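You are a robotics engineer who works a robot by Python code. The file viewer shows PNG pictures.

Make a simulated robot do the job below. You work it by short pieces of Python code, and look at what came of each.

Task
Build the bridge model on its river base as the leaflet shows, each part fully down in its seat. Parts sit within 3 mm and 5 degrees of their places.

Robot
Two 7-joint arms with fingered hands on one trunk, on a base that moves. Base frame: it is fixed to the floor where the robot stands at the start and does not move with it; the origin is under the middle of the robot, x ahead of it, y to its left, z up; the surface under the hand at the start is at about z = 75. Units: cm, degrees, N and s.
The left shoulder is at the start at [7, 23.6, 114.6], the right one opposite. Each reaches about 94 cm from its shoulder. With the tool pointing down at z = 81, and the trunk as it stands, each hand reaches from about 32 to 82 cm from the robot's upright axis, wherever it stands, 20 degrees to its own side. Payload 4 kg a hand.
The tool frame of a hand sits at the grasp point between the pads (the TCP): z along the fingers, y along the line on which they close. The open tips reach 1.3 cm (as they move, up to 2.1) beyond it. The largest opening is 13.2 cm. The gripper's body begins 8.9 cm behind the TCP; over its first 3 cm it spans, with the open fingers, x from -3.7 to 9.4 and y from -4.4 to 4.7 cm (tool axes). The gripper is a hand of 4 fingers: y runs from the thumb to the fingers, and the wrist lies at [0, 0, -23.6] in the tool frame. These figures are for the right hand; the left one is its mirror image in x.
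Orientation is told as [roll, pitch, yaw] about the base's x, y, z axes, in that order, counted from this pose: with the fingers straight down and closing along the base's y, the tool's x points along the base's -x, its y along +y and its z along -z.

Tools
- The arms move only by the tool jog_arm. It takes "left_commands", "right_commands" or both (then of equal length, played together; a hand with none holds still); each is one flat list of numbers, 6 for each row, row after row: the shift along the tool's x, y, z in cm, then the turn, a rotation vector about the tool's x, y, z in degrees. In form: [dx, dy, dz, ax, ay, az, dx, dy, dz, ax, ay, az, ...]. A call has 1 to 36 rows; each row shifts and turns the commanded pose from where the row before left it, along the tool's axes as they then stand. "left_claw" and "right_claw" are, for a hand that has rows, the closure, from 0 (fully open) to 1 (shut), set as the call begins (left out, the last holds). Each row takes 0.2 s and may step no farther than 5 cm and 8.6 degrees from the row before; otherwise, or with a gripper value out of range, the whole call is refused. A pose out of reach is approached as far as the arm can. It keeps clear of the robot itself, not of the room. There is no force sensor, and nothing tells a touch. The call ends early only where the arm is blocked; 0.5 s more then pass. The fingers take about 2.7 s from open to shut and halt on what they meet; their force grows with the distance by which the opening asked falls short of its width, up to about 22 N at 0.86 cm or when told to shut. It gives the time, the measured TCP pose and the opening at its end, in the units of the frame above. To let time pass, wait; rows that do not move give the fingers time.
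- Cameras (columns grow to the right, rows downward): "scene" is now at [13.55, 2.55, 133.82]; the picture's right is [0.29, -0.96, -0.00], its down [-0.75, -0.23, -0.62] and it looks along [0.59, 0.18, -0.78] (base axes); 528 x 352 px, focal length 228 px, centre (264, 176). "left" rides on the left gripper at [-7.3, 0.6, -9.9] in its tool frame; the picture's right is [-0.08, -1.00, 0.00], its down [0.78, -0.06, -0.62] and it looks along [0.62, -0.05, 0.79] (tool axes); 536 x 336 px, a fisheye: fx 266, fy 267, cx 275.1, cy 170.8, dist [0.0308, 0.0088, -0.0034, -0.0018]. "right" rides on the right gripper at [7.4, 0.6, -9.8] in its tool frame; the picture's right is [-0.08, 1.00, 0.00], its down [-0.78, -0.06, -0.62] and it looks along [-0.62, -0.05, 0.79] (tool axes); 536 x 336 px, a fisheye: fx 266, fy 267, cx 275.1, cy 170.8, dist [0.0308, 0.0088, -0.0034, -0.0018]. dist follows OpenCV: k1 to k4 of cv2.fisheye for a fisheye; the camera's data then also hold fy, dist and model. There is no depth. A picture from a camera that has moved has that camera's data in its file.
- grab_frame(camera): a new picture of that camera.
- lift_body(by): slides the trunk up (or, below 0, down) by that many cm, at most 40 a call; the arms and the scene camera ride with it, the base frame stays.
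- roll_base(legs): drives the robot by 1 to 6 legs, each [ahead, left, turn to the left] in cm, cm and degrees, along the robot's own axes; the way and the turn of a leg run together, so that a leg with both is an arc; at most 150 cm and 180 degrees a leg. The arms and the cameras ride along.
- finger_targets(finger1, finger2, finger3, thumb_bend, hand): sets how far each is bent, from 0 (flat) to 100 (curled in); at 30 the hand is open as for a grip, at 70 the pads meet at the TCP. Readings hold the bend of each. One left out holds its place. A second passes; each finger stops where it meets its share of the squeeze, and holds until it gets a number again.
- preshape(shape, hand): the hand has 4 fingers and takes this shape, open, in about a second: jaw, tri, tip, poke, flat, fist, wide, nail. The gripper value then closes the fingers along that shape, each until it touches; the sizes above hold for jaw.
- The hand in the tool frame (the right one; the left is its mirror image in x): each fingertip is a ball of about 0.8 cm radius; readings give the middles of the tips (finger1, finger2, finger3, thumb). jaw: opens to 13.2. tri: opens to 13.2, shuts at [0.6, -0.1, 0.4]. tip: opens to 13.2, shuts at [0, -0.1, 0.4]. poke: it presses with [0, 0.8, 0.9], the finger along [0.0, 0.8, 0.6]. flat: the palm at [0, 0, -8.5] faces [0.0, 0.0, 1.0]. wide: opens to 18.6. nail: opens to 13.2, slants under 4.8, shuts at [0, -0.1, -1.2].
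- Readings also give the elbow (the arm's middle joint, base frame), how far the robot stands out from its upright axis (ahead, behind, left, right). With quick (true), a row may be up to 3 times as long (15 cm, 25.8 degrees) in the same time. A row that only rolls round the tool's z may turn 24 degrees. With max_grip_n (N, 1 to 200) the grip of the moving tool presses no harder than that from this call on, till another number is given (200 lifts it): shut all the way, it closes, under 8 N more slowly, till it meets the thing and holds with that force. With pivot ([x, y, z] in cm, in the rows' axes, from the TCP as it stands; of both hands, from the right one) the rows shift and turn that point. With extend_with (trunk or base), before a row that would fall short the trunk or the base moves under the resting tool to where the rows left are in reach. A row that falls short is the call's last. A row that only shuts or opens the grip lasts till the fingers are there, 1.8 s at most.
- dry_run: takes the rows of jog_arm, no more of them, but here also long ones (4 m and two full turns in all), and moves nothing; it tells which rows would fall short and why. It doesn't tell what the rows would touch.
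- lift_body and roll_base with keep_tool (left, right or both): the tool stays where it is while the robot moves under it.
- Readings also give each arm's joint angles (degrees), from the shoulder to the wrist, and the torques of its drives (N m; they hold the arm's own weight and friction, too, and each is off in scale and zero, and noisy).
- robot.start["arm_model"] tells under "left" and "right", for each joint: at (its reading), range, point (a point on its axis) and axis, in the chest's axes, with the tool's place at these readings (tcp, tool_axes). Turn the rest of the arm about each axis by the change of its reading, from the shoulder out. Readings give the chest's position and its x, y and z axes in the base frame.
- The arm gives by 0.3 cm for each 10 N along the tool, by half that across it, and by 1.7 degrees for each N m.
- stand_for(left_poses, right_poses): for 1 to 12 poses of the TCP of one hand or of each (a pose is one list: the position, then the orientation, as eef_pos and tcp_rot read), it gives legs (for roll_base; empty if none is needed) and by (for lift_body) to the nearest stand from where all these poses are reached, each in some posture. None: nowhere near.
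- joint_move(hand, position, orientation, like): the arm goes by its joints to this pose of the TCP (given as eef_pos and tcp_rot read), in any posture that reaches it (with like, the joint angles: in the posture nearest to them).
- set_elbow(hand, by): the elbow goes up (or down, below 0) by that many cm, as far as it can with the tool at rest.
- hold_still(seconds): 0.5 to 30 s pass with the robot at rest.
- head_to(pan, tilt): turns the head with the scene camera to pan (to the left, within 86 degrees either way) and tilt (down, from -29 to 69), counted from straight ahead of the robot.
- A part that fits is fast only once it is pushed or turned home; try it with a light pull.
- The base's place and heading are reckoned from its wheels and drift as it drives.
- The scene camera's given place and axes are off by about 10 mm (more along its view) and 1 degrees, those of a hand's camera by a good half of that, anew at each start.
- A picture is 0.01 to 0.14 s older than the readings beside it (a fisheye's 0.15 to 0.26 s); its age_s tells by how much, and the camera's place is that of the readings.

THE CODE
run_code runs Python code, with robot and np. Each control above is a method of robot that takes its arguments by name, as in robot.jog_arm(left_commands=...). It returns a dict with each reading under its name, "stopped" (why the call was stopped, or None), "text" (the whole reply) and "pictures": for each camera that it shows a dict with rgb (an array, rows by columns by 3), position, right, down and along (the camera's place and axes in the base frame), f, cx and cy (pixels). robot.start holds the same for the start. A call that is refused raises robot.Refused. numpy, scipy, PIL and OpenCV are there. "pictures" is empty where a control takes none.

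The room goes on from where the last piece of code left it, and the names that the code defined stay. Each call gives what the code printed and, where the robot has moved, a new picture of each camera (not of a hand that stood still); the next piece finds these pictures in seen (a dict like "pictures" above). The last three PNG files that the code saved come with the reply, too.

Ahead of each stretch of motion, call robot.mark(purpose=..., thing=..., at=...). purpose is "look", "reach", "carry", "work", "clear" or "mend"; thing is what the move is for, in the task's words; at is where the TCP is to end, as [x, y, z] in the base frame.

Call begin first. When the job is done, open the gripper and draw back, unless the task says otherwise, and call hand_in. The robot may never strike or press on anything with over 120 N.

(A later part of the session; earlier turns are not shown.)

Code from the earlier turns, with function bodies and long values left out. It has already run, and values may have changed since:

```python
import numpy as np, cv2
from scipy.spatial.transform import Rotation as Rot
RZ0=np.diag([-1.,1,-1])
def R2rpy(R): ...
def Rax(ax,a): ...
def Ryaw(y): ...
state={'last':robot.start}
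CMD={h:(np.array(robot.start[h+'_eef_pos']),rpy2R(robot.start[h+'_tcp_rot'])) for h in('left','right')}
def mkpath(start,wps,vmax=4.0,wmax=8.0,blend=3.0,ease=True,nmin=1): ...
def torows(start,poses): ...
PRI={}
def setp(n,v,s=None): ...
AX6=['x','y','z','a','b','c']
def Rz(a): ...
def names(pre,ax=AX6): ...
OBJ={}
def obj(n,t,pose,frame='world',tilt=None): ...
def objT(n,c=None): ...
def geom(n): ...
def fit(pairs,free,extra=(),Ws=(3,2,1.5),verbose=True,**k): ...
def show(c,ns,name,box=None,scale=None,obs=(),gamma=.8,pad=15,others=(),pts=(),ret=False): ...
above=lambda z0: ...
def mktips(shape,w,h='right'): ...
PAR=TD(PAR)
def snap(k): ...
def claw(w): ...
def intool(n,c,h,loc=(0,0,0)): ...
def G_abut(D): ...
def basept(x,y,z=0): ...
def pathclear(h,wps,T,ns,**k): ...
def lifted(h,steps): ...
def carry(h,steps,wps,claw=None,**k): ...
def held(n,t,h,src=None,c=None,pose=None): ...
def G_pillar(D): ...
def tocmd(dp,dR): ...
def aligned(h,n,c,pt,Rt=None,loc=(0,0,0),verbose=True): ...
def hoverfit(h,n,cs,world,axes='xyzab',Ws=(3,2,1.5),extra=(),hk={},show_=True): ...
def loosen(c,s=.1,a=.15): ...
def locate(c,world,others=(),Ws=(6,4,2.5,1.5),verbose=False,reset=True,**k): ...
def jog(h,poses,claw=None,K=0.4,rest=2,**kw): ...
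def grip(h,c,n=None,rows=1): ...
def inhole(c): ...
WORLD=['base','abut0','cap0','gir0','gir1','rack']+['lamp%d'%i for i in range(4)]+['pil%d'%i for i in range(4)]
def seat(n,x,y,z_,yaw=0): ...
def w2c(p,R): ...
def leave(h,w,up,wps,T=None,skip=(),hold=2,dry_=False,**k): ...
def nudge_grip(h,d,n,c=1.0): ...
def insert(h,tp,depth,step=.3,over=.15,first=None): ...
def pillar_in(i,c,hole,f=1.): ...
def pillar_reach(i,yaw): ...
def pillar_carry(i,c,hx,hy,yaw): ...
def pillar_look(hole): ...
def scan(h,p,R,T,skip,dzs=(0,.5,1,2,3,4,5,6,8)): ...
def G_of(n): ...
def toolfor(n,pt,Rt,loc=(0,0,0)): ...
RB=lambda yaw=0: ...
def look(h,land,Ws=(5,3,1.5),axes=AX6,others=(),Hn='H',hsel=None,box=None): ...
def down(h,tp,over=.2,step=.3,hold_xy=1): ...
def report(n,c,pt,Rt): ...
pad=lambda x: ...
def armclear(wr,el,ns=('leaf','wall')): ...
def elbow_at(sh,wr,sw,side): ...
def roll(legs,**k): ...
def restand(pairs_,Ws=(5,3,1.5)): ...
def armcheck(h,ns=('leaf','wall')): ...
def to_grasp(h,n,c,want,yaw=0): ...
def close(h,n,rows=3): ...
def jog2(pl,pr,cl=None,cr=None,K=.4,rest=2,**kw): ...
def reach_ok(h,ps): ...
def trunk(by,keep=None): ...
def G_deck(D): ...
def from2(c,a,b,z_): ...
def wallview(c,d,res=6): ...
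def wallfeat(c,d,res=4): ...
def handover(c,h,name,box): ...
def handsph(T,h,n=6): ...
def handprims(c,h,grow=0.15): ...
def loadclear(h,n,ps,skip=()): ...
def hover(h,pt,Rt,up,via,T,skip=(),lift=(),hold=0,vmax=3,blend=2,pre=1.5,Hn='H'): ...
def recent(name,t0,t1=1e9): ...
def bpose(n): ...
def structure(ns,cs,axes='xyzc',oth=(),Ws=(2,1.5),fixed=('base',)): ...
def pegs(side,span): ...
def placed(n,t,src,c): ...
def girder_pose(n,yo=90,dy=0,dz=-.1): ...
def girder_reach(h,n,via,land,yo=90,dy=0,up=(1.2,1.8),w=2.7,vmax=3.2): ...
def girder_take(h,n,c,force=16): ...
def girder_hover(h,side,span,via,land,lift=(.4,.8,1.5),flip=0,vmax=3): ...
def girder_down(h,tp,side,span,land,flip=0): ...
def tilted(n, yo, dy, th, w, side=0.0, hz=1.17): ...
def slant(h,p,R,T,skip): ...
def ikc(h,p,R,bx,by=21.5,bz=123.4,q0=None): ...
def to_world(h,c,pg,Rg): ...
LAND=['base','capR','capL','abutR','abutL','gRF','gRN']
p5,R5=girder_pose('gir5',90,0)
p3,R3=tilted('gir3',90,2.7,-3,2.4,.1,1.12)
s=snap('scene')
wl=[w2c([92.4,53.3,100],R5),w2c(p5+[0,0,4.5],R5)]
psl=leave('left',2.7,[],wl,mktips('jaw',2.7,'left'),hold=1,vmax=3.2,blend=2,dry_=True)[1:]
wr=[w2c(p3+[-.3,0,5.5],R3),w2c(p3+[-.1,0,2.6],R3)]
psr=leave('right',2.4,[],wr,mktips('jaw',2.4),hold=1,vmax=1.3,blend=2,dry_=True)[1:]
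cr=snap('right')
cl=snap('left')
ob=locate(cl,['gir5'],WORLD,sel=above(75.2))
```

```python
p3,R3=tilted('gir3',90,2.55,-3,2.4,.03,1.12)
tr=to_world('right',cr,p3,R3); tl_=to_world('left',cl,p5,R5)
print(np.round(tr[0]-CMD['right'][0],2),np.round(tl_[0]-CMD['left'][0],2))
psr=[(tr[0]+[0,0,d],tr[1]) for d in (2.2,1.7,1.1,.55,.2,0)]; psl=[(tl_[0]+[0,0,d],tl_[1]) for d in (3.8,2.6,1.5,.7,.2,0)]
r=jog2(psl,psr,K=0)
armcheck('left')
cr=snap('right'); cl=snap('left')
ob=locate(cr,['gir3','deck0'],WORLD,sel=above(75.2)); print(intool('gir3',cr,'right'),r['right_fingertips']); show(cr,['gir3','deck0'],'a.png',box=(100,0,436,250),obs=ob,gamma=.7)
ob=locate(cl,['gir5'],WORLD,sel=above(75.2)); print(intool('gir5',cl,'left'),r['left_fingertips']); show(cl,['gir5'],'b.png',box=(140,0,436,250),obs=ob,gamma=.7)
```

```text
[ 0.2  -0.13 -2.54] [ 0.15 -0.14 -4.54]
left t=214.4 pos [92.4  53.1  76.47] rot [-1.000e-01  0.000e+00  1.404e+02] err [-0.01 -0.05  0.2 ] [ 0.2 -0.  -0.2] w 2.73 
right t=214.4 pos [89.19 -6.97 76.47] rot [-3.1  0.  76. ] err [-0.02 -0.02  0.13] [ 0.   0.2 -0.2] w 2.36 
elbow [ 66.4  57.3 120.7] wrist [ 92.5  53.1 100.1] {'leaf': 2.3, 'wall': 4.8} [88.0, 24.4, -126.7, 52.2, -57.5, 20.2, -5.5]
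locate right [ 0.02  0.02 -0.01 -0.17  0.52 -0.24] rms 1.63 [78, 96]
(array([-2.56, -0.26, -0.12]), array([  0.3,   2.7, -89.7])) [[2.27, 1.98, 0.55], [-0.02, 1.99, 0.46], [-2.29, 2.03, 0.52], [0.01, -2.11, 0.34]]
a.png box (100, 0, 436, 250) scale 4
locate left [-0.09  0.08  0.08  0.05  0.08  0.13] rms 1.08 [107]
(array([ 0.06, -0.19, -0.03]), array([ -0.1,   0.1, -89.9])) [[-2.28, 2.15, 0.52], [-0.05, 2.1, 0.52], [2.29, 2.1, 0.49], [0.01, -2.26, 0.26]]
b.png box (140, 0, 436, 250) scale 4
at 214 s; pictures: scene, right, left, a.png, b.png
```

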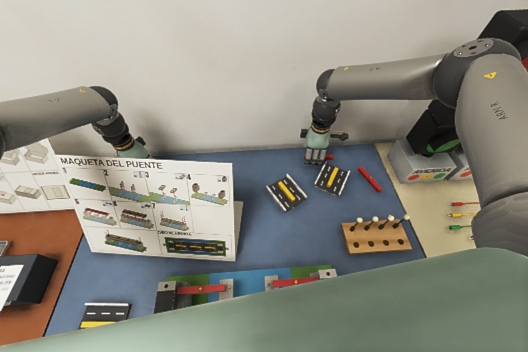

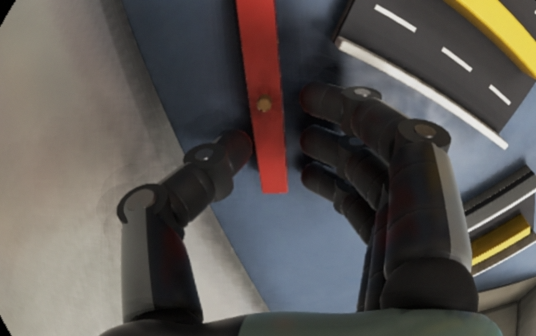

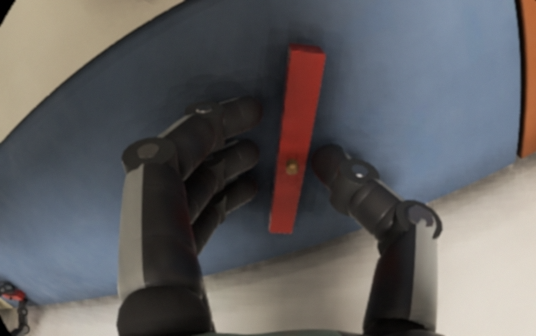

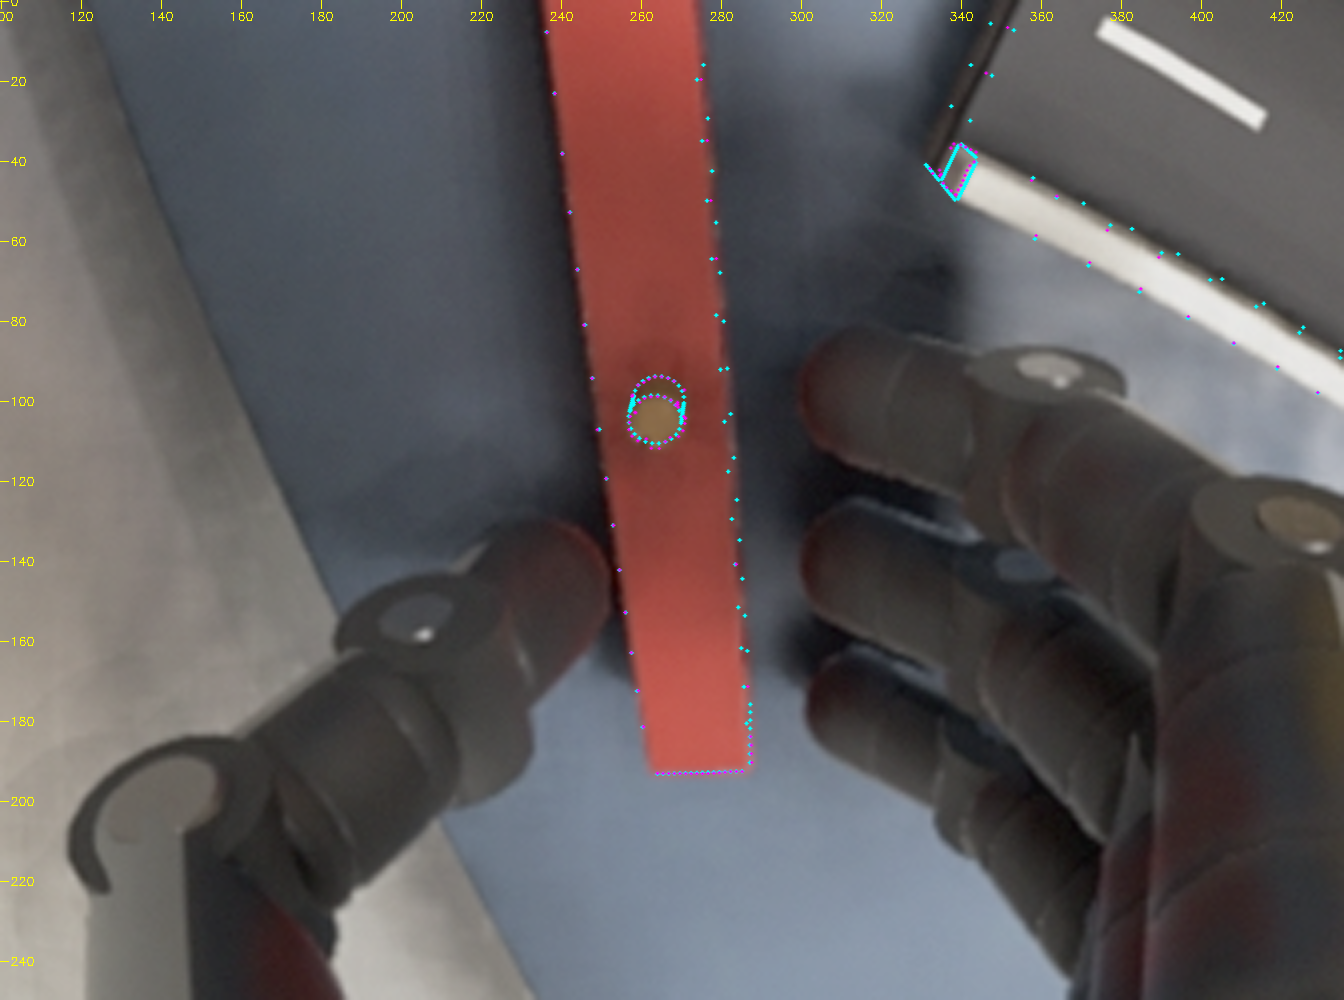

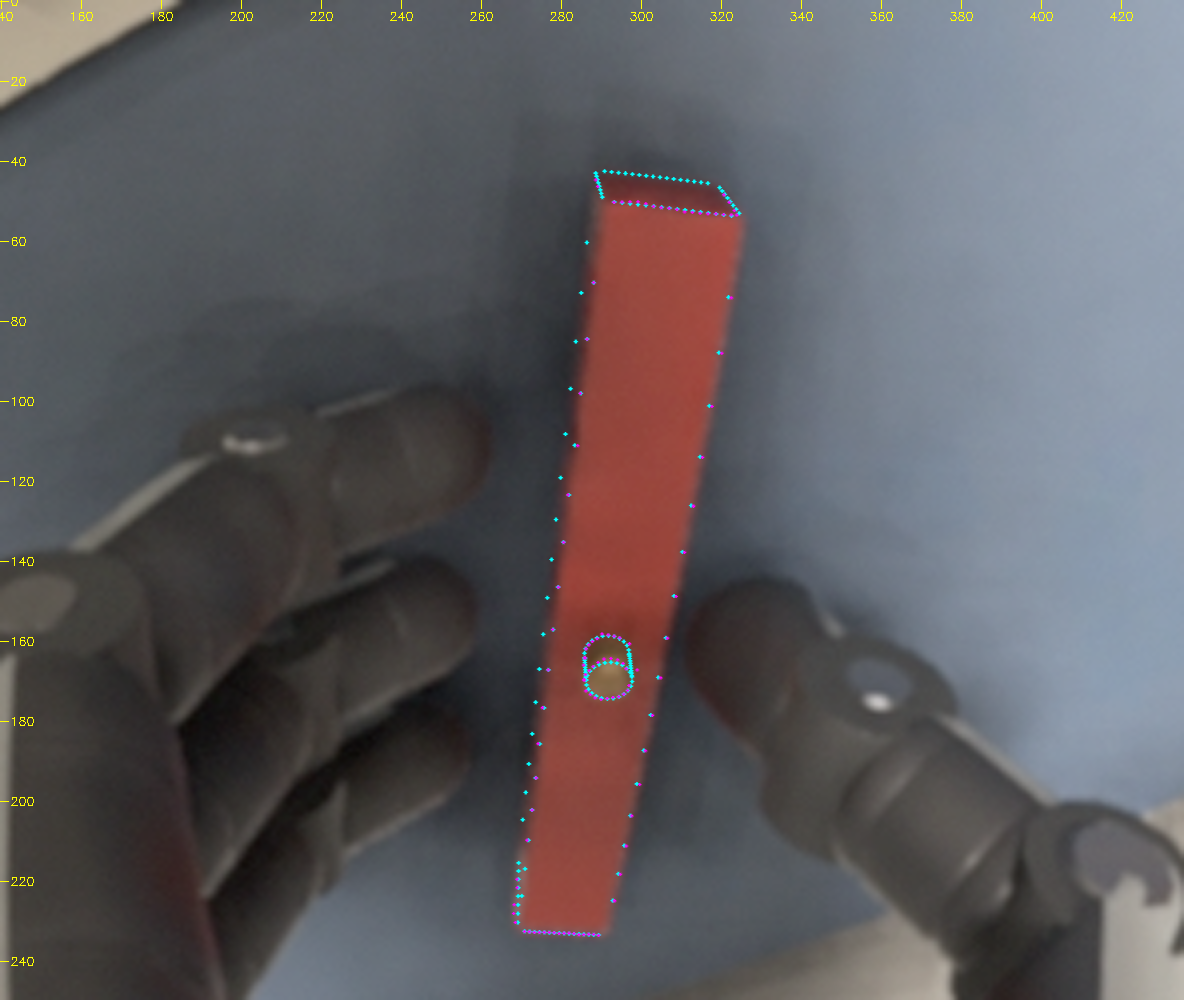

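```python
held('HR','girder','right','gir3',cr); held('HL','girder','left','gir5',cl)
for hh,dz in (('left',.1),('right',.05)): CMD[hh]=CMD[hh]
r=jog2([CMD['left']]*3,[CMD['right']]*3,0,0,K=0,rest=0,max_grip_n=16)
print(r['left_fingertips'],r['right_fingertips'])
cr=snap('right'); cl=snap('left')
o=fit([('HR',cr)],names('HR'),Ws=(6,4,3,1.5)); show(cr,['HR'],'a.png',box=(100,0,436,250),obs=o,gamma=.7)
o=fit([('HL',cl)],names('HL'),Ws=(6,4,3,1.5)); show(cl,['HL'],'b.png',box=(140,0,436,250),obs=o,gamma=.7)
```

```text
left t=216.1 pos [92.42 53.16 76.54] rot [-1.000e-01  0.000e+00  1.404e+02] err [0.01 0.01 0.27] [ 0.2 -0.  -0.2] w 1.11 
right t=216.1 pos [89.25 -6.89 76.47] rot [-3.1  0.  76.1] err [0.04 0.06 0.13] [ 0.   0.2 -0.1] w 1.05 
[[-2.29, 1.09, 0.5], [0.03, 1.14, 0.55], [2.29, 1.14, 0.5], [0.03, -1.48, 0.36]] [[2.25, 1.19, 0.39], [0.05, 1.36, 0.49], [-2.29, 1.32, 0.48], [0.03, -1.42, 0.32]]
rms 0.93 n 60
   HR x=-4.14(0.03) y=-0.05(0.00) z=3.17(0.06) a=0.55(0.20) b=14.11(0.26) c=-88.91(0.07)
a.png box (100, 0, 436, 250) scale 4
rms 1.02 n 116
   HL x=0.06(0.00) y=-0.03(0.00) z=-0.02(0.01) a=-2.01(0.33) b=0.56(0.11) c=-90.12(0.06)
b.png box (140, 0, 436, 250) scale 4
at 216 s; pictures: scene, right, left, a.png, b.png
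```

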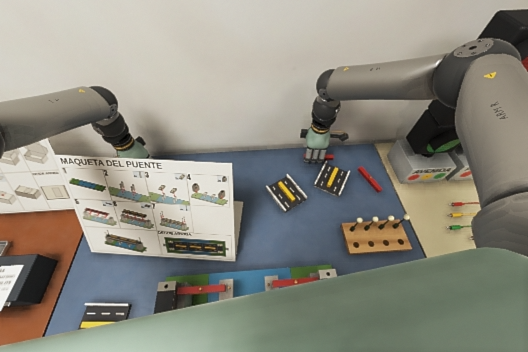

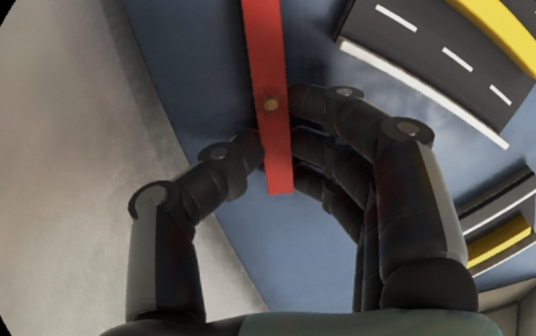

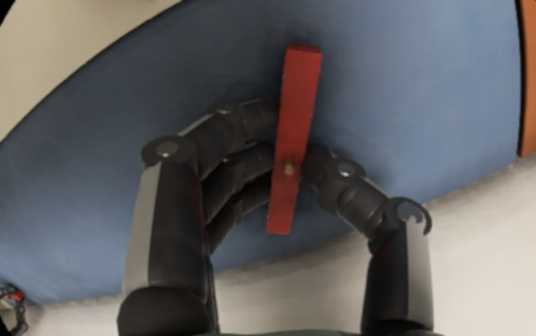

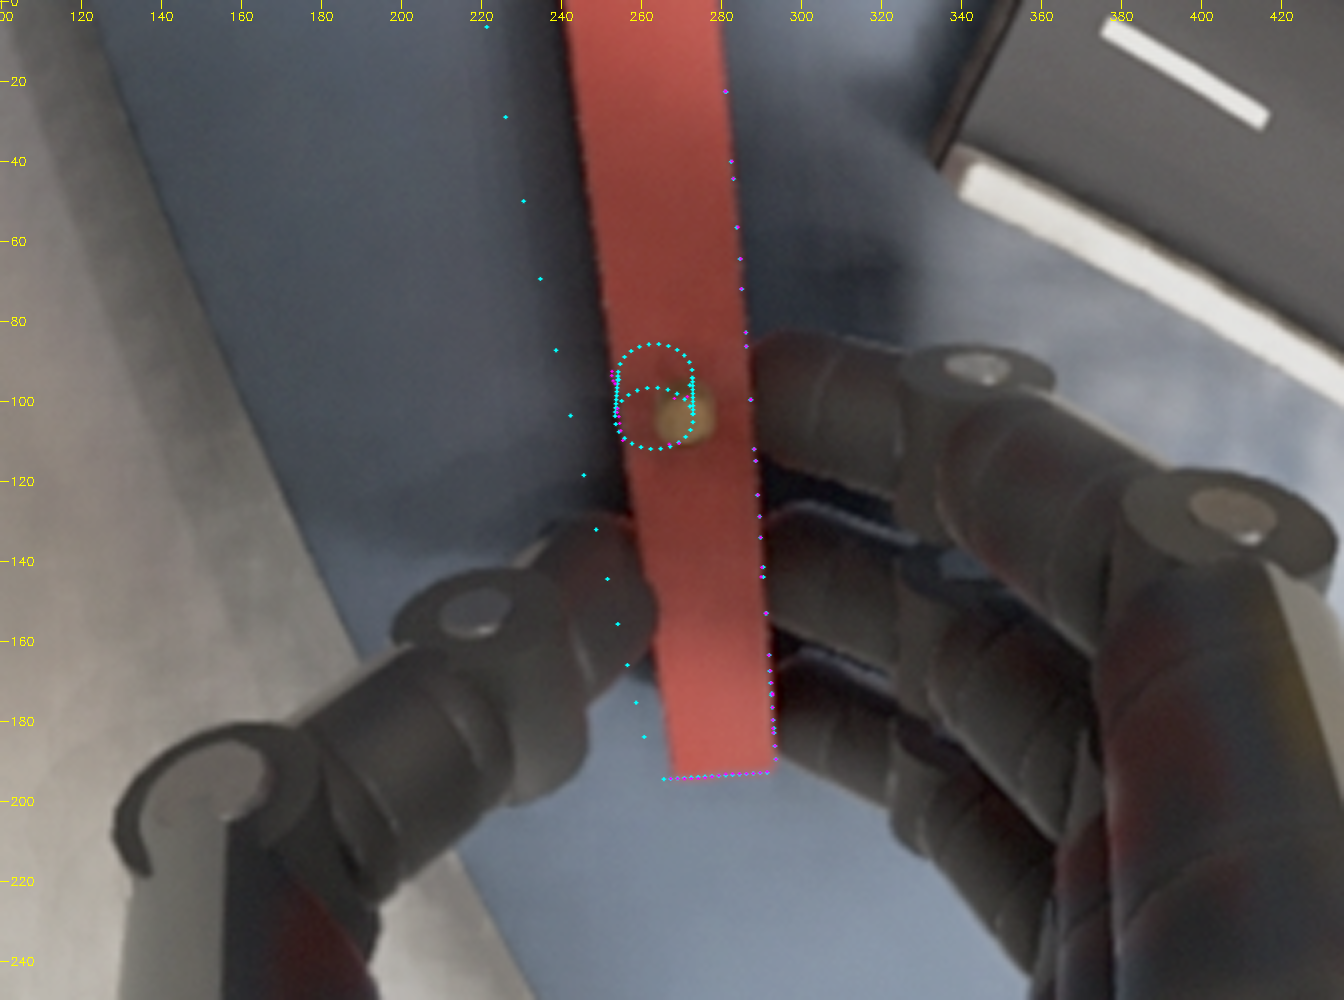

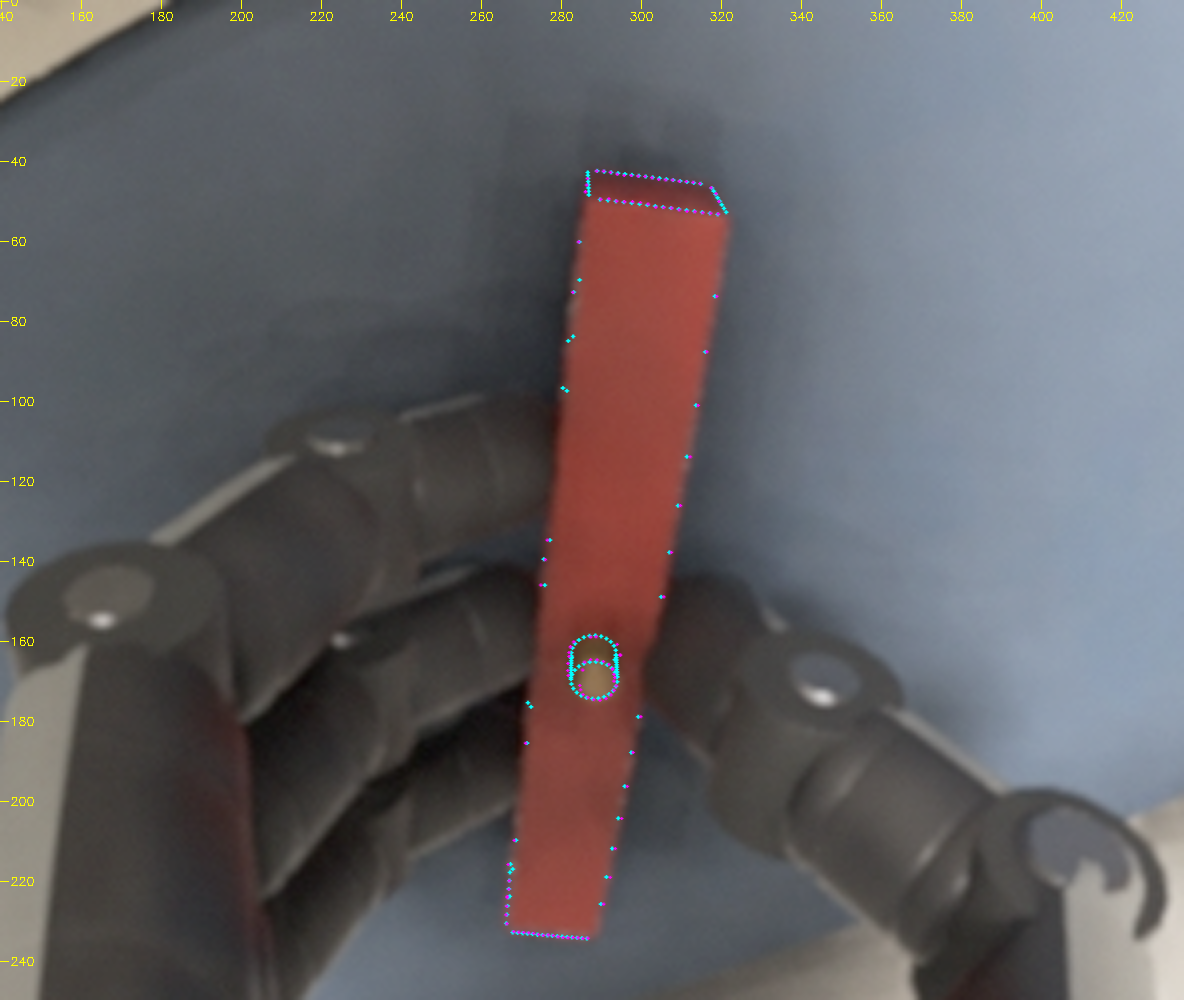

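```python
held('HR','girder','right',pose=[-2.56,.03,-.12,2.7,0,-89.7])
for a,sg in zip(AX6,(.2,.3,.1,2,1,2)): PRI['HR.'+a]=(PAR['HR.'+a],sg)
o=fit([('HR',cr)],names('HR'),Ws=(4,3,1.5)); show(cr,['HR'],'a.png',box=(100,0,436,250),obs=o,gamma=.7)
WORLD.remove('gir3'); WORLD.remove('gir5')
# lift: left to over the leaflet's height, right over the decks; after the roll back (14 cm) the right is near the lamps' line
pL,RL=CMD['left']; pR,RR=CMD['right']
psl=leave('left',None,[.6,1.0,1.8],[w2c([92.2,53.2,100],R5),w2c([90,52.5,107.5],Ryaw(134)),w2c([82,50,108],Ryaw(120))],mktips('jaw',1.2,'left'),hold=0,vmax=3.5,blend=2.5,dry_=True); loadclear('left','HL',psl[3:]); print(reach_ok('left',psl))
psr=leave('right',None,[.5,.9],[(pR+[-1,0,6],RR),w2c([84,-2,91],Ryaw(80)@Rax([1,0,0],3)),w2c([75,8,92],Ryaw(84)@Rax([1,0,0],3))],mktips('jaw',1.2),hold=0,vmax=2.5,blend=2.5,dry_=True); loadclear('right','HR',psr[2:]); print(reach_ok('right',psr))
print(np.round(R2rpy(Ryaw(80)@Rax([1,0,0],3)),1),np.round(R2rpy(RR),1))
```

```text
rms 0.97 n 90
   HR x=-2.64(0.02) y=0.03(0.00) z=0.14(0.04) a=0.80(0.24) b=0.76(0.23) c=-89.06(0.07)
a.png box (100, 0, 436, 250) scale 4
15 rows; clearance [('rib', (2.87, 5)), ('leaf', (3.39, 6)), ('wall', (4.62, 2)), ('foot', (6.44, 2)), ('base', (32.51, 2))]
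load clearance [('leaf', (4.62, 10)), ('wall', (5.24, 0)), ('rib', (5.7, 6)), ('foot', (5.71, 0))]
True
16 rows; clearance [('wall', (1.02, 1)), ('deck0', (1.69, 1)), ('leaf', (8.08, 15)), ('deck1', (8.19, 1)), ('gir2', (13.19, 1))]
load clearance [('deck0', (2.02, 0)), ('wall', (6.06, 0)), ('gir2', (9.2, 0)), ('deck1', (10.38, 3))]
True
[-3.  0. 80.] [-3.3  0.  76.2]
at 216 s; pictures: scene, a.png
```

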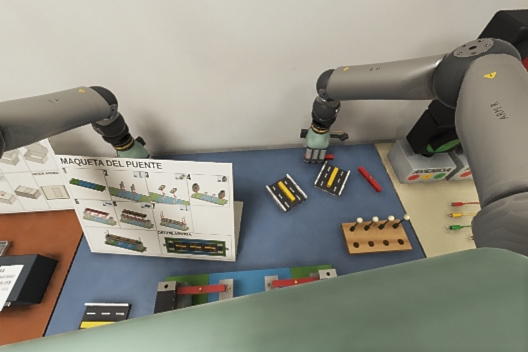

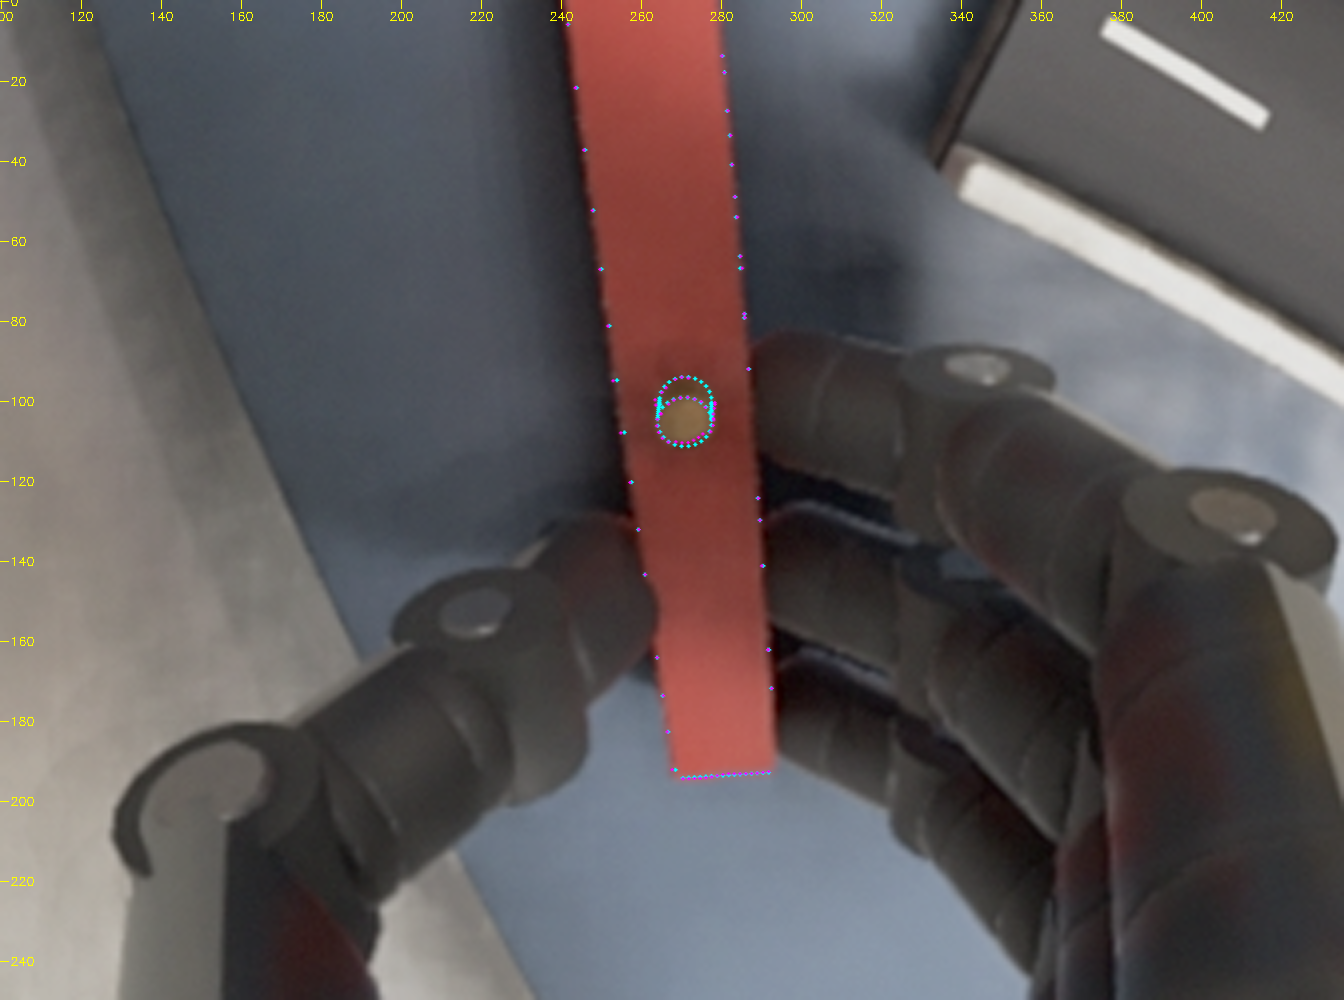

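```python
for a,v,sg in zip(AX6,(-2.56,.03,-.07,2.0,.2,-89.3),(.2,.3,.01,1,.1,2)): setp('HR.'+a,v,sg)
o=fit([('HR',cr)],names('HR'),Ws=(3,1.5))
robot.mark(purpose='carry',thing='girder',at=list(np.round(basept(-2.5,11,8.05),1)))
r=jog2(psl,psr)
for hh in ('left','right'): armcheck(hh,('leaf','wall','tl'))
assert r['left_width']>.8 and r['right_width']>.8
r=roll([[-14,0,0]])
s=snap('scene'); cr=snap('right'); cl=snap('left')
ob=restand([(n,s,WORLD+['HR','HL'],dict(sel=above(75.3))) for n in ('base','capL','abutL','abutR','gRN','gLF','deck2')]+[(n,cr,WORLD+['HR'],dict(sel=above(75.3))) for n in ('base','capL','capR','gRF','deck1','gLF')])
show(s,['base','capL','abutL','abutR','gRN','gLF','deck2'],'a.png',obs=ob,others=WORLD+['HR','HL'])
o=fit([('HR',cr,WORLD)],names('HR'),Ws=(3,1.5)); o=fit([('HL',cl,WORLD)],names('HL'),Ws=(3,1.5))
```

```text
rms 1.15 n 88
   HR x=-2.54(0.01) y=0.03(0.00) z=-0.05(0.01) a=1.22(0.23) b=-0.01(0.08) c=-89.07(0.08)
left t=220.4 pos [ 82.    50.16 108.04] rot [1.0e-01 1.0e-01 1.2e+02] err [0.11 0.15 0.04] [-0.1  0.  -0. ] w 1.11 
right t=220.4 pos [75.03  7.9  92.01] rot [-2.9  0.1 84. ] err [ 0.13 -0.11  0.01] [-0.1  0.1 -0. ] w 1.04 
elbow [ 56.5  64.5 142.1] wrist [ 82.1  50.2 131.6] {'leaf': 24.9, 'wall': 14.8, 'tl': 79.4} [133.4, 37.4, -128.8, 95.3, -77.5, 32.0, -10.3]
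elbow [ 64.3 -17.4 131.9] wrist [ 73.9   8.1 115.6] {'leaf': 14.5, 'wall': 18.4, 'tl': 11.7} [107.5, 31.5, -112.5, 114.4, -72.0, 5.2, -2.4]
None [12.81, 21.82, 0.4] [13.46, 21.78, 123.43]
left [ 68.11  49.95 108.19] [1.0e-01 1.0e-01 1.2e+02]
right [61.12  7.94 91.95] [-3.1  0.1 83.9]
rms 0.90 n 917
   st7 x=-0.18(0.05) y=0.06(0.06) c=-0.08(0.07)
a.png box (67, 199, 340, 298) scale 5
rms 1.28 n 90
   HR x=-2.57(0.01) y=0.03(0.00) z=-0.04(0.01) a=1.35(0.24) b=-0.21(0.08) c=-89.44(0.08)
rms 0.95 n 126
   HL x=0.03(0.01) y=-0.03(0.00) z=-0.09(0.01) a=-3.58(0.25) b=0.31(0.11) c=-89.93(0.05)
at 222 s; pictures: scene, right, left, a.png
```

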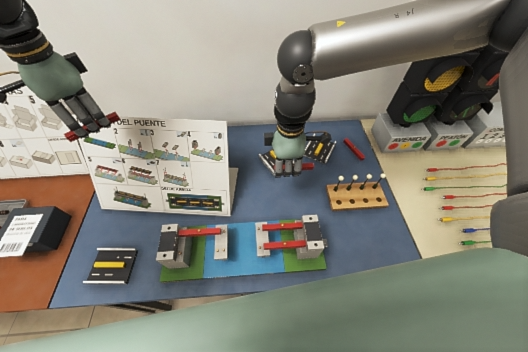

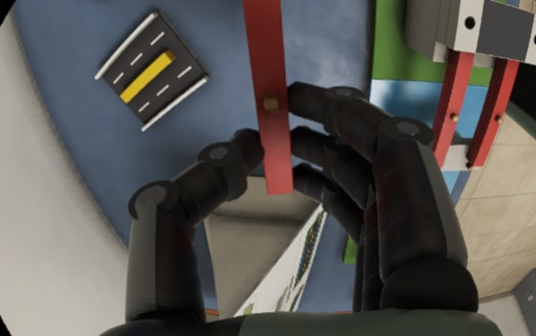

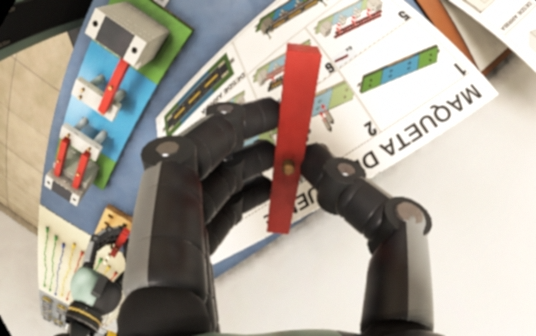

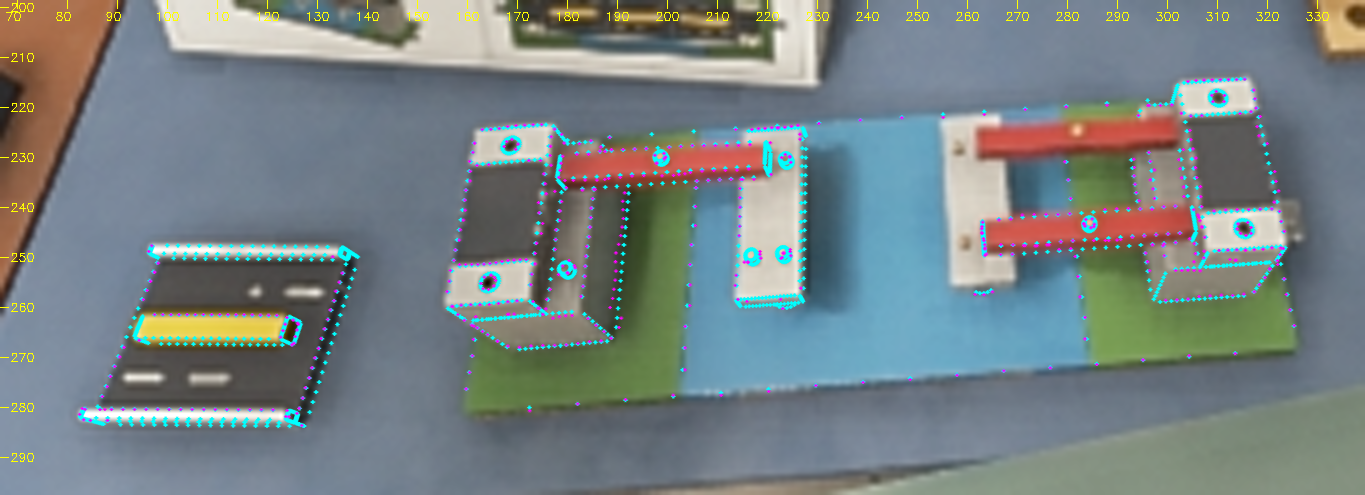

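```python
h='left'
via=[w2c([57,43,104],Ryaw(104)),w2c([46,35,93],Ryaw(86))]
c,tp=girder_hover(h,-1,1,via,LAND,lift=(),flip=0,vmax=3.4); armcheck(h)
```

```text
peg distance 9.41 mid [-2.42 10.95  8.  ] yaw -0.20
14 rows; clearance [('gLF', (1.53, 13)), ('capL', (2.05, 13)), ('abutL', (2.42, 13)), ('pil3', (3.4, 13)), ('pil2', (5.61, 13))]
load clearance [('abutL', (0.45, 10)), ('capL', (0.66, 11)), ('pil3', (1.82, 11)), ('gLF', (3.66, 11))]
left t=225.7 pos [44.8  33.34 85.99] rot [ 3.7 -0.2 83.8] err [-0.   -0.   -0.03] [-0.1  0.1  0.2] w 1.12 
[108.3, 22.8, -124.5, 135.8, -58.6, -3.0, 9.6]
locate left [ 0.18  0.04 -0.01 -0.09  0.02 -0.  ] rms 1.30 [51, 123, 13, 34, 83, 83, 79, 77]
rms 0.90 n 113
   HL x=0.03(0.01) y=-0.11(0.00) z=-0.04(0.01) a=-2.20(0.29) b=0.28(0.11) c=-89.91(0.06)
a.png box (0, 0, 536, 336) scale 3
part off target by [ 0.22 -0.25  1.27] turn needed [ 0.  -1.4 -0.2]
elbow [ 51.7  56.5 132.1] wrist [ 46.1  33.1 109.5] {'leaf': 22.0, 'wall': 45.6} [108.3, 22.8, -124.5, 135.8, -58.6, -3.0, 9.6]
at 226 s; pictures: scene, left, a.png
```

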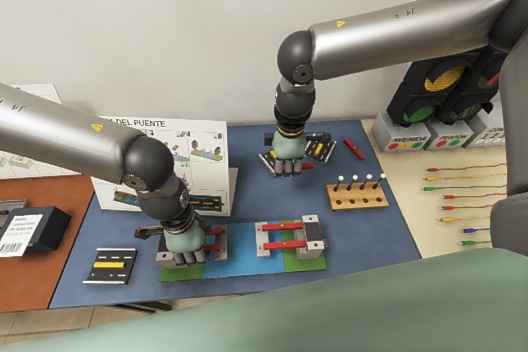

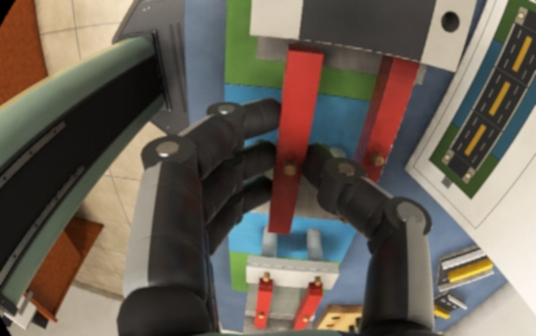

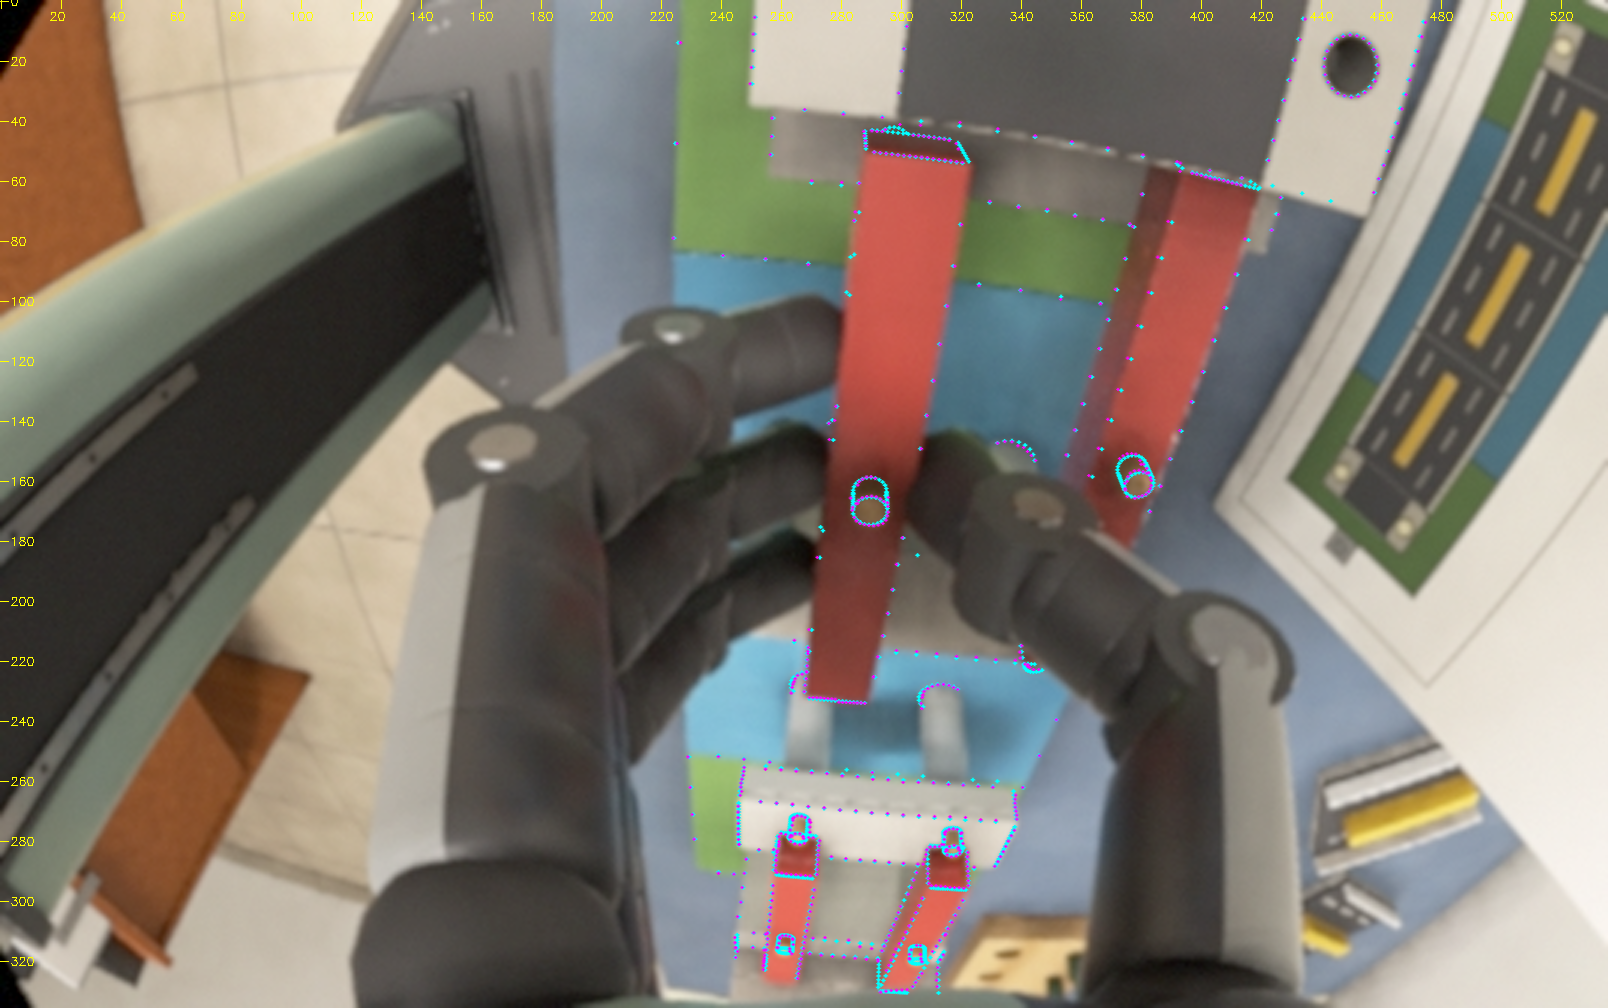

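```python
c=girder_down(h,tp,-1,1,LAND); print(np.round(tp[0],2), state['last']['left_joint torques'])
```

```text
left t=227.6 pos [44.57 33.53 84.59] rot [ 2.1 -0.5 83.4] err [-0.01 -0.06  0.05] [ 0.  -0.1 -0.1] w 1.16 
locate left [ 0.2   0.14  0.   -0.04  0.01  0.04] rms 1.35 [48, 124, 34, 22, 84, 64, 64, 75]
rms 1.01 n 74
   HL x=-0.01(0.06) y=-0.10(0.01) z=-0.11(0.08) a=-1.71(0.37) b=0.87(0.31) c=-90.13(0.09)
a.png box (0, 0, 536, 336) scale 3
OFF (base axes) [ 0.1  -0.07 -0.17] angles [-0.5  0.4 -0.6]
[44.58 33.59 84.74] [16.21, 0.28, 5.53, 1.42, 0.02, 0.03, -0.02]
at 228 s; pictures: scene, left, a.png
```

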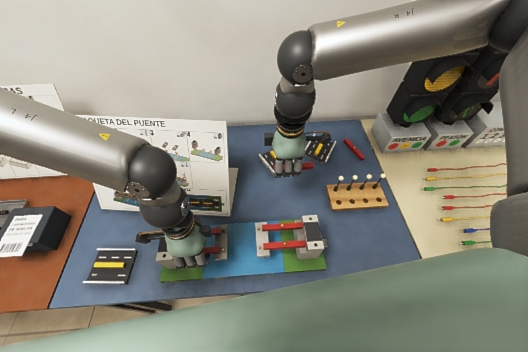

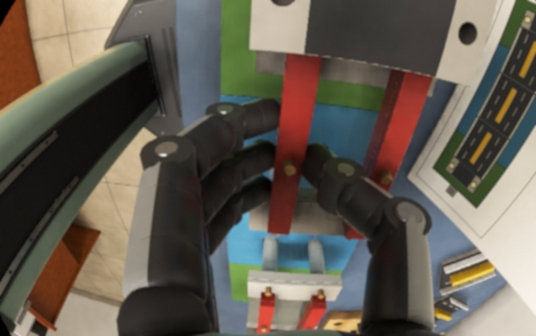

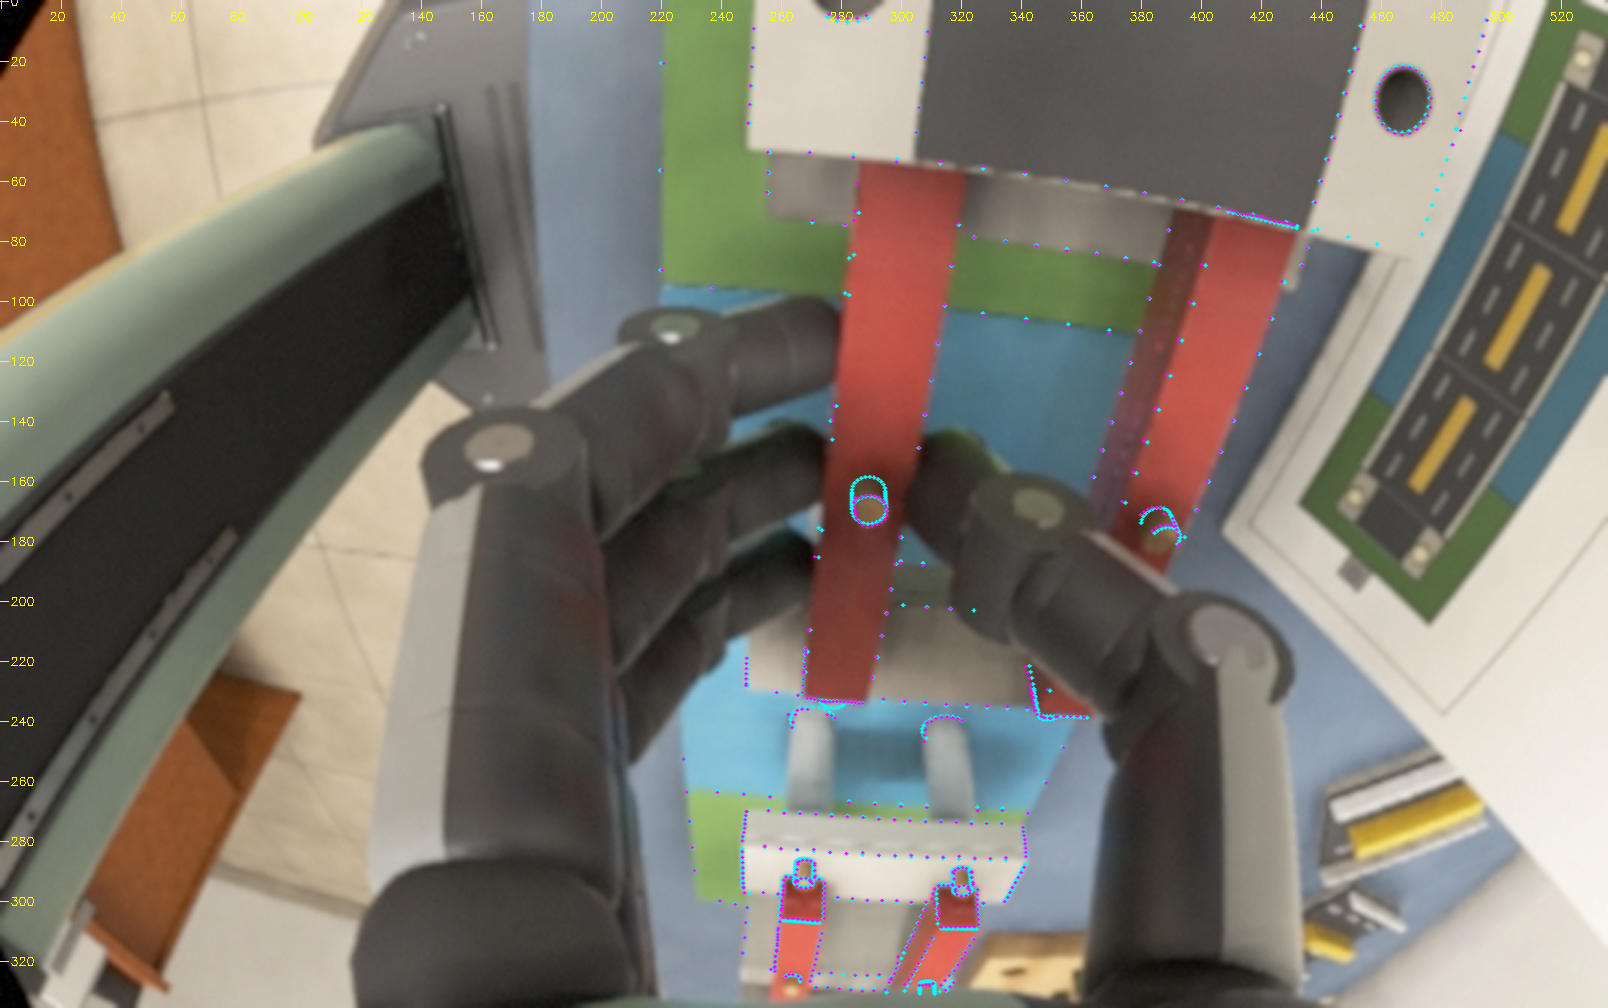

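```python
OBJ['gLN']=('girder','world'); seat('gLN',-2.43,10.96,8.03,-.4); WORLD.append('gLN'); LAND.append('gLN')
def deck_pose(n,yo=90,hz=1.62,th=0):
    q,Q=objT(n); Rg=Q@Rz(yo)@Rax([1,0,0],th)@RZ0; return q+[0,0,hz]+Rg@[0,.15,0],Rg
pd,Rd=deck_pose('deck2',-90); print(np.round(pd,2),np.round(R2rpy(Rd),1),scan('left',pd,Rd,mktips('jaw',2.4,'left'),[]))
wl=[w2c([45,38,91],Ryaw(83)),w2c([47,54,90],Rd),w2c(pd+[0,0,7],Rd),w2c(pd+[0,0,3],Rd)]
psl=leave('left',2.4,[1.2,1.8],wl,mktips('jaw',2.4,'left'),vmax=3.2,blend=2,dry_=True); print(reach_ok('left',psl))
sg,Rs_=pegs(1,0); tp0=w2c(*toolfor('HR',sg+[0,0,2.0],Rs_))
wr=[w2c([52,17,92],Ryaw(84)),(tp0[0]+[0,0,3],tp0[1]),tp0]
psr=leave('right',None,[],wr,mktips('jaw',1.2),hold=8,vmax=2.6,blend=2,dry_=True); loadclear('right','HR',psr); print(reach_ok('right',psr[7:]))
n=max(len(psl),len(psr)); print([round(float(np.linalg.norm(psl[min(i,len(psl)-1)][0]-psr[min(i,len(psr)-1)][0])),1) for i in range(n)])
```

```text
[47.42 59.14 77.71] [ 0.   0.  79.2] [('deck2', 0.32), ('abutL', 9), ('base', 9), ('leaf', 9)]
16 rows; clearance [('gLN', (1.56, 3)), ('deck2', (2.22, 15)), ('abutL', (2.34, 4)), ('gLF', (2.5, 3)), ('capL', (3.53, 3))]
True
peg distance 9.27 mid [2.52 0.02 8.  ] yaw -0.51
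19 rows; clearance [('gLF', (0.93, 18)), ('capL', (1.74, 18)), ('gLN', (2.27, 18)), ('pil2', (2.95, 18)), ('pil3', (4.16, 18))]
load clearance [('gRF', (0.41, 18)), ('gLF', (0.41, 18)), ('capR', (1.28, 18)), ('capL', (1.3, 18))]
right hand would fall short: row 10, 11, 12 (row 10: the arm would meet the other arm; short by 0.5 cm and 0.0 degrees; the last pose is in reach with the trunk moved by 10.0 cm; with extend_with the robot looks for a place from which the rows are in reach)
right fingertips at the last pose, as now bent (base frame): [[47.5, 22.5, 86.1], [47.7, 24.8, 86.1], [47.9, 27.1, 86.1], [50.3, 24.5, 86.4]]
False
[31.4, 31.4, 31.1, 30.8, 31.7, 33.5, 35.9, 38.6, 40.2, 40.7, 41.4, 41.7, 42.0, 41.6, 39.7, 37.5, 35.6, 35.0, 34.9]
at 228 s; pictures: scene
```

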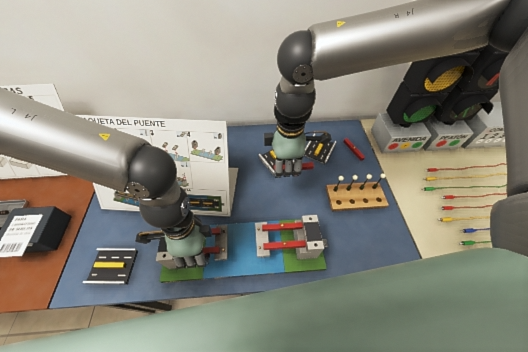

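```python
cs=recent('left',225,228)+recent('right',199,202)+recent('right',222,223)+recent('scene',207,208)+recent('scene',222,223)
print([(x['name'],x['t']) for x in cs])
```

```text
[('left', 225.7), ('left', 227.6), ('right', 199.3), ('right', 201.2), ('right', 222.3), ('scene', 207.4), ('scene', 222.3)]
at 228 s; pictures: none, as the robot has not moved
```

```python
def both_ok(psl,psr):
    n=max(len(psl),len(psr)); a=list(psl)+[psl[-1]]*(n-len(psl)); b=list(psr)+[psr[-1]]*(n-len(psr))
    if n>34: a=a[::2]+[a[-1]]; b=b[::2]+[b[-1]]
    r=robot.dry_run(left_commands=torows(CMD['left'],a),right_commands=torows(CMD['right'],b)); print(r['text']); return 'fall short' not in r['text']
print(both_ok(psl,psr))
for n in ('capR','capL','gRF','gRN','gLF','gLN','abutR','abutL'): print(n,*bpose(n))
```

```text
every row is in reach
left fingertips at the last pose, as now bent (base frame): [[46.9, 61.7, 80.2], [46.5, 59.4, 80.2], [46.1, 57.2, 80.2], [49.1, 58.9, 80.4]]
right fingertips at the last pose, as now bent (base frame): [[47.5, 22.5, 86.1], [47.7, 24.8, 86.1], [47.9, 27.1, 86.1], [50.3, 24.5, 86.4]]
True
capR [-0.01 -5.44  6.46] [-1.4 -0.6  0.6]
capL [0.06 5.45 6.45] [0.  0.  0.1]
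gRF [  2.49 -10.99   8.07] [ 0.   0.  -0.5]
gRN [ -2.5  -11.     8.05] [0. 0. 0.]
gLF [ 2.61 10.97  8.02] [ 0.   0.  -0.2]
gLN [-2.43 10.96  8.03] [ 0.   0.  -0.4]
abutR [ -0.03 -17.69   9.16] [ 0.   0.  -0.1]
abutL [ 0.06 17.69  9.09] [   0.     0.  -179.1]
at 228 s; pictures: scene
```

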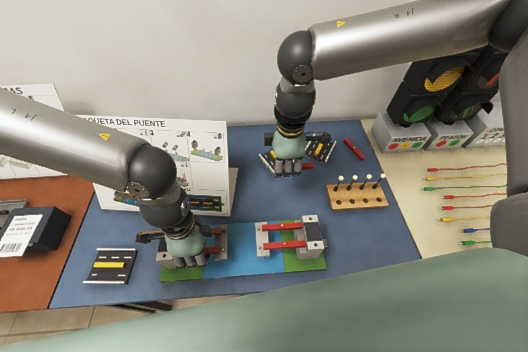

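```python
robot.mark(purpose='carry',thing='girder',at=list(np.round(sg,1)))
r=jog2(psl,psr,2.4,None)
h='right'; c=look(h,LAND,Hn='HR'); tp=aligned(h,'HR',c,sg+[0,0,.05],Rs_)
s=snap('scene'); ob=locate(s,LAND,WORLD+['HR'],sel=above(75.3))
q,Q=objT('HR',c); obj('tmp','girder',[*q,*Rot.from_matrix(Q@Rz(-np.degrees(np.arctan2(Q[1,0],Q[0,0])))).as_rotvec(degrees=True)[:2],np.degrees(np.arctan2(Q[1,0],Q[0,0]))]); print(bpose('tmp'))
show(s,['tmp','gRF','gLF','gLN','capR'],'b.png',box=(190,205,300,275),others=WORLD)
```

```text
left t=234.1 pos [47.47 59.45 80.56] rot [ 0.   0.  79.2] err [-0.08  0.33 -0.15] [ 0.   0.  -0.1] w 2.41 
right t=234.1 pos [48.88 24.72 86.61] rot [-1.2  0.1 83. ] err [-0.07 -0.04 -0.06] [0.1 0.1 0.2] w 1.07 
locate right [ 0.37  0.02  0.22 -0.05  0.19  0.19] rms 0.97 [11, 1, 5, 109, 73, 19]
rms 1.09 n 71
   HR x=-2.53(0.01) y=-0.06(0.00) z=-0.06(0.01) a=1.29(0.24) b=0.06(0.09) c=-88.77(0.08)
a.png box (0, 0, 536, 336) scale 3
part off target by [ 0.31 -0.    2.03] turn needed [ 0.2 -0.3 -1. ]
locate scene [ 0.09 -0.    0.05 -0.   -0.02  0.06] rms 1.11 [56, 41, 14, 111, 147, 65, 65, 41, 57]
(array([ 2.83,  0.05, 10.08]), array([-0.2,  0.3,  0.5]))
b.png box (190, 205, 300, 275) scale 10
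at 234 s; pictures: scene, right, left, a.png, b.png
```

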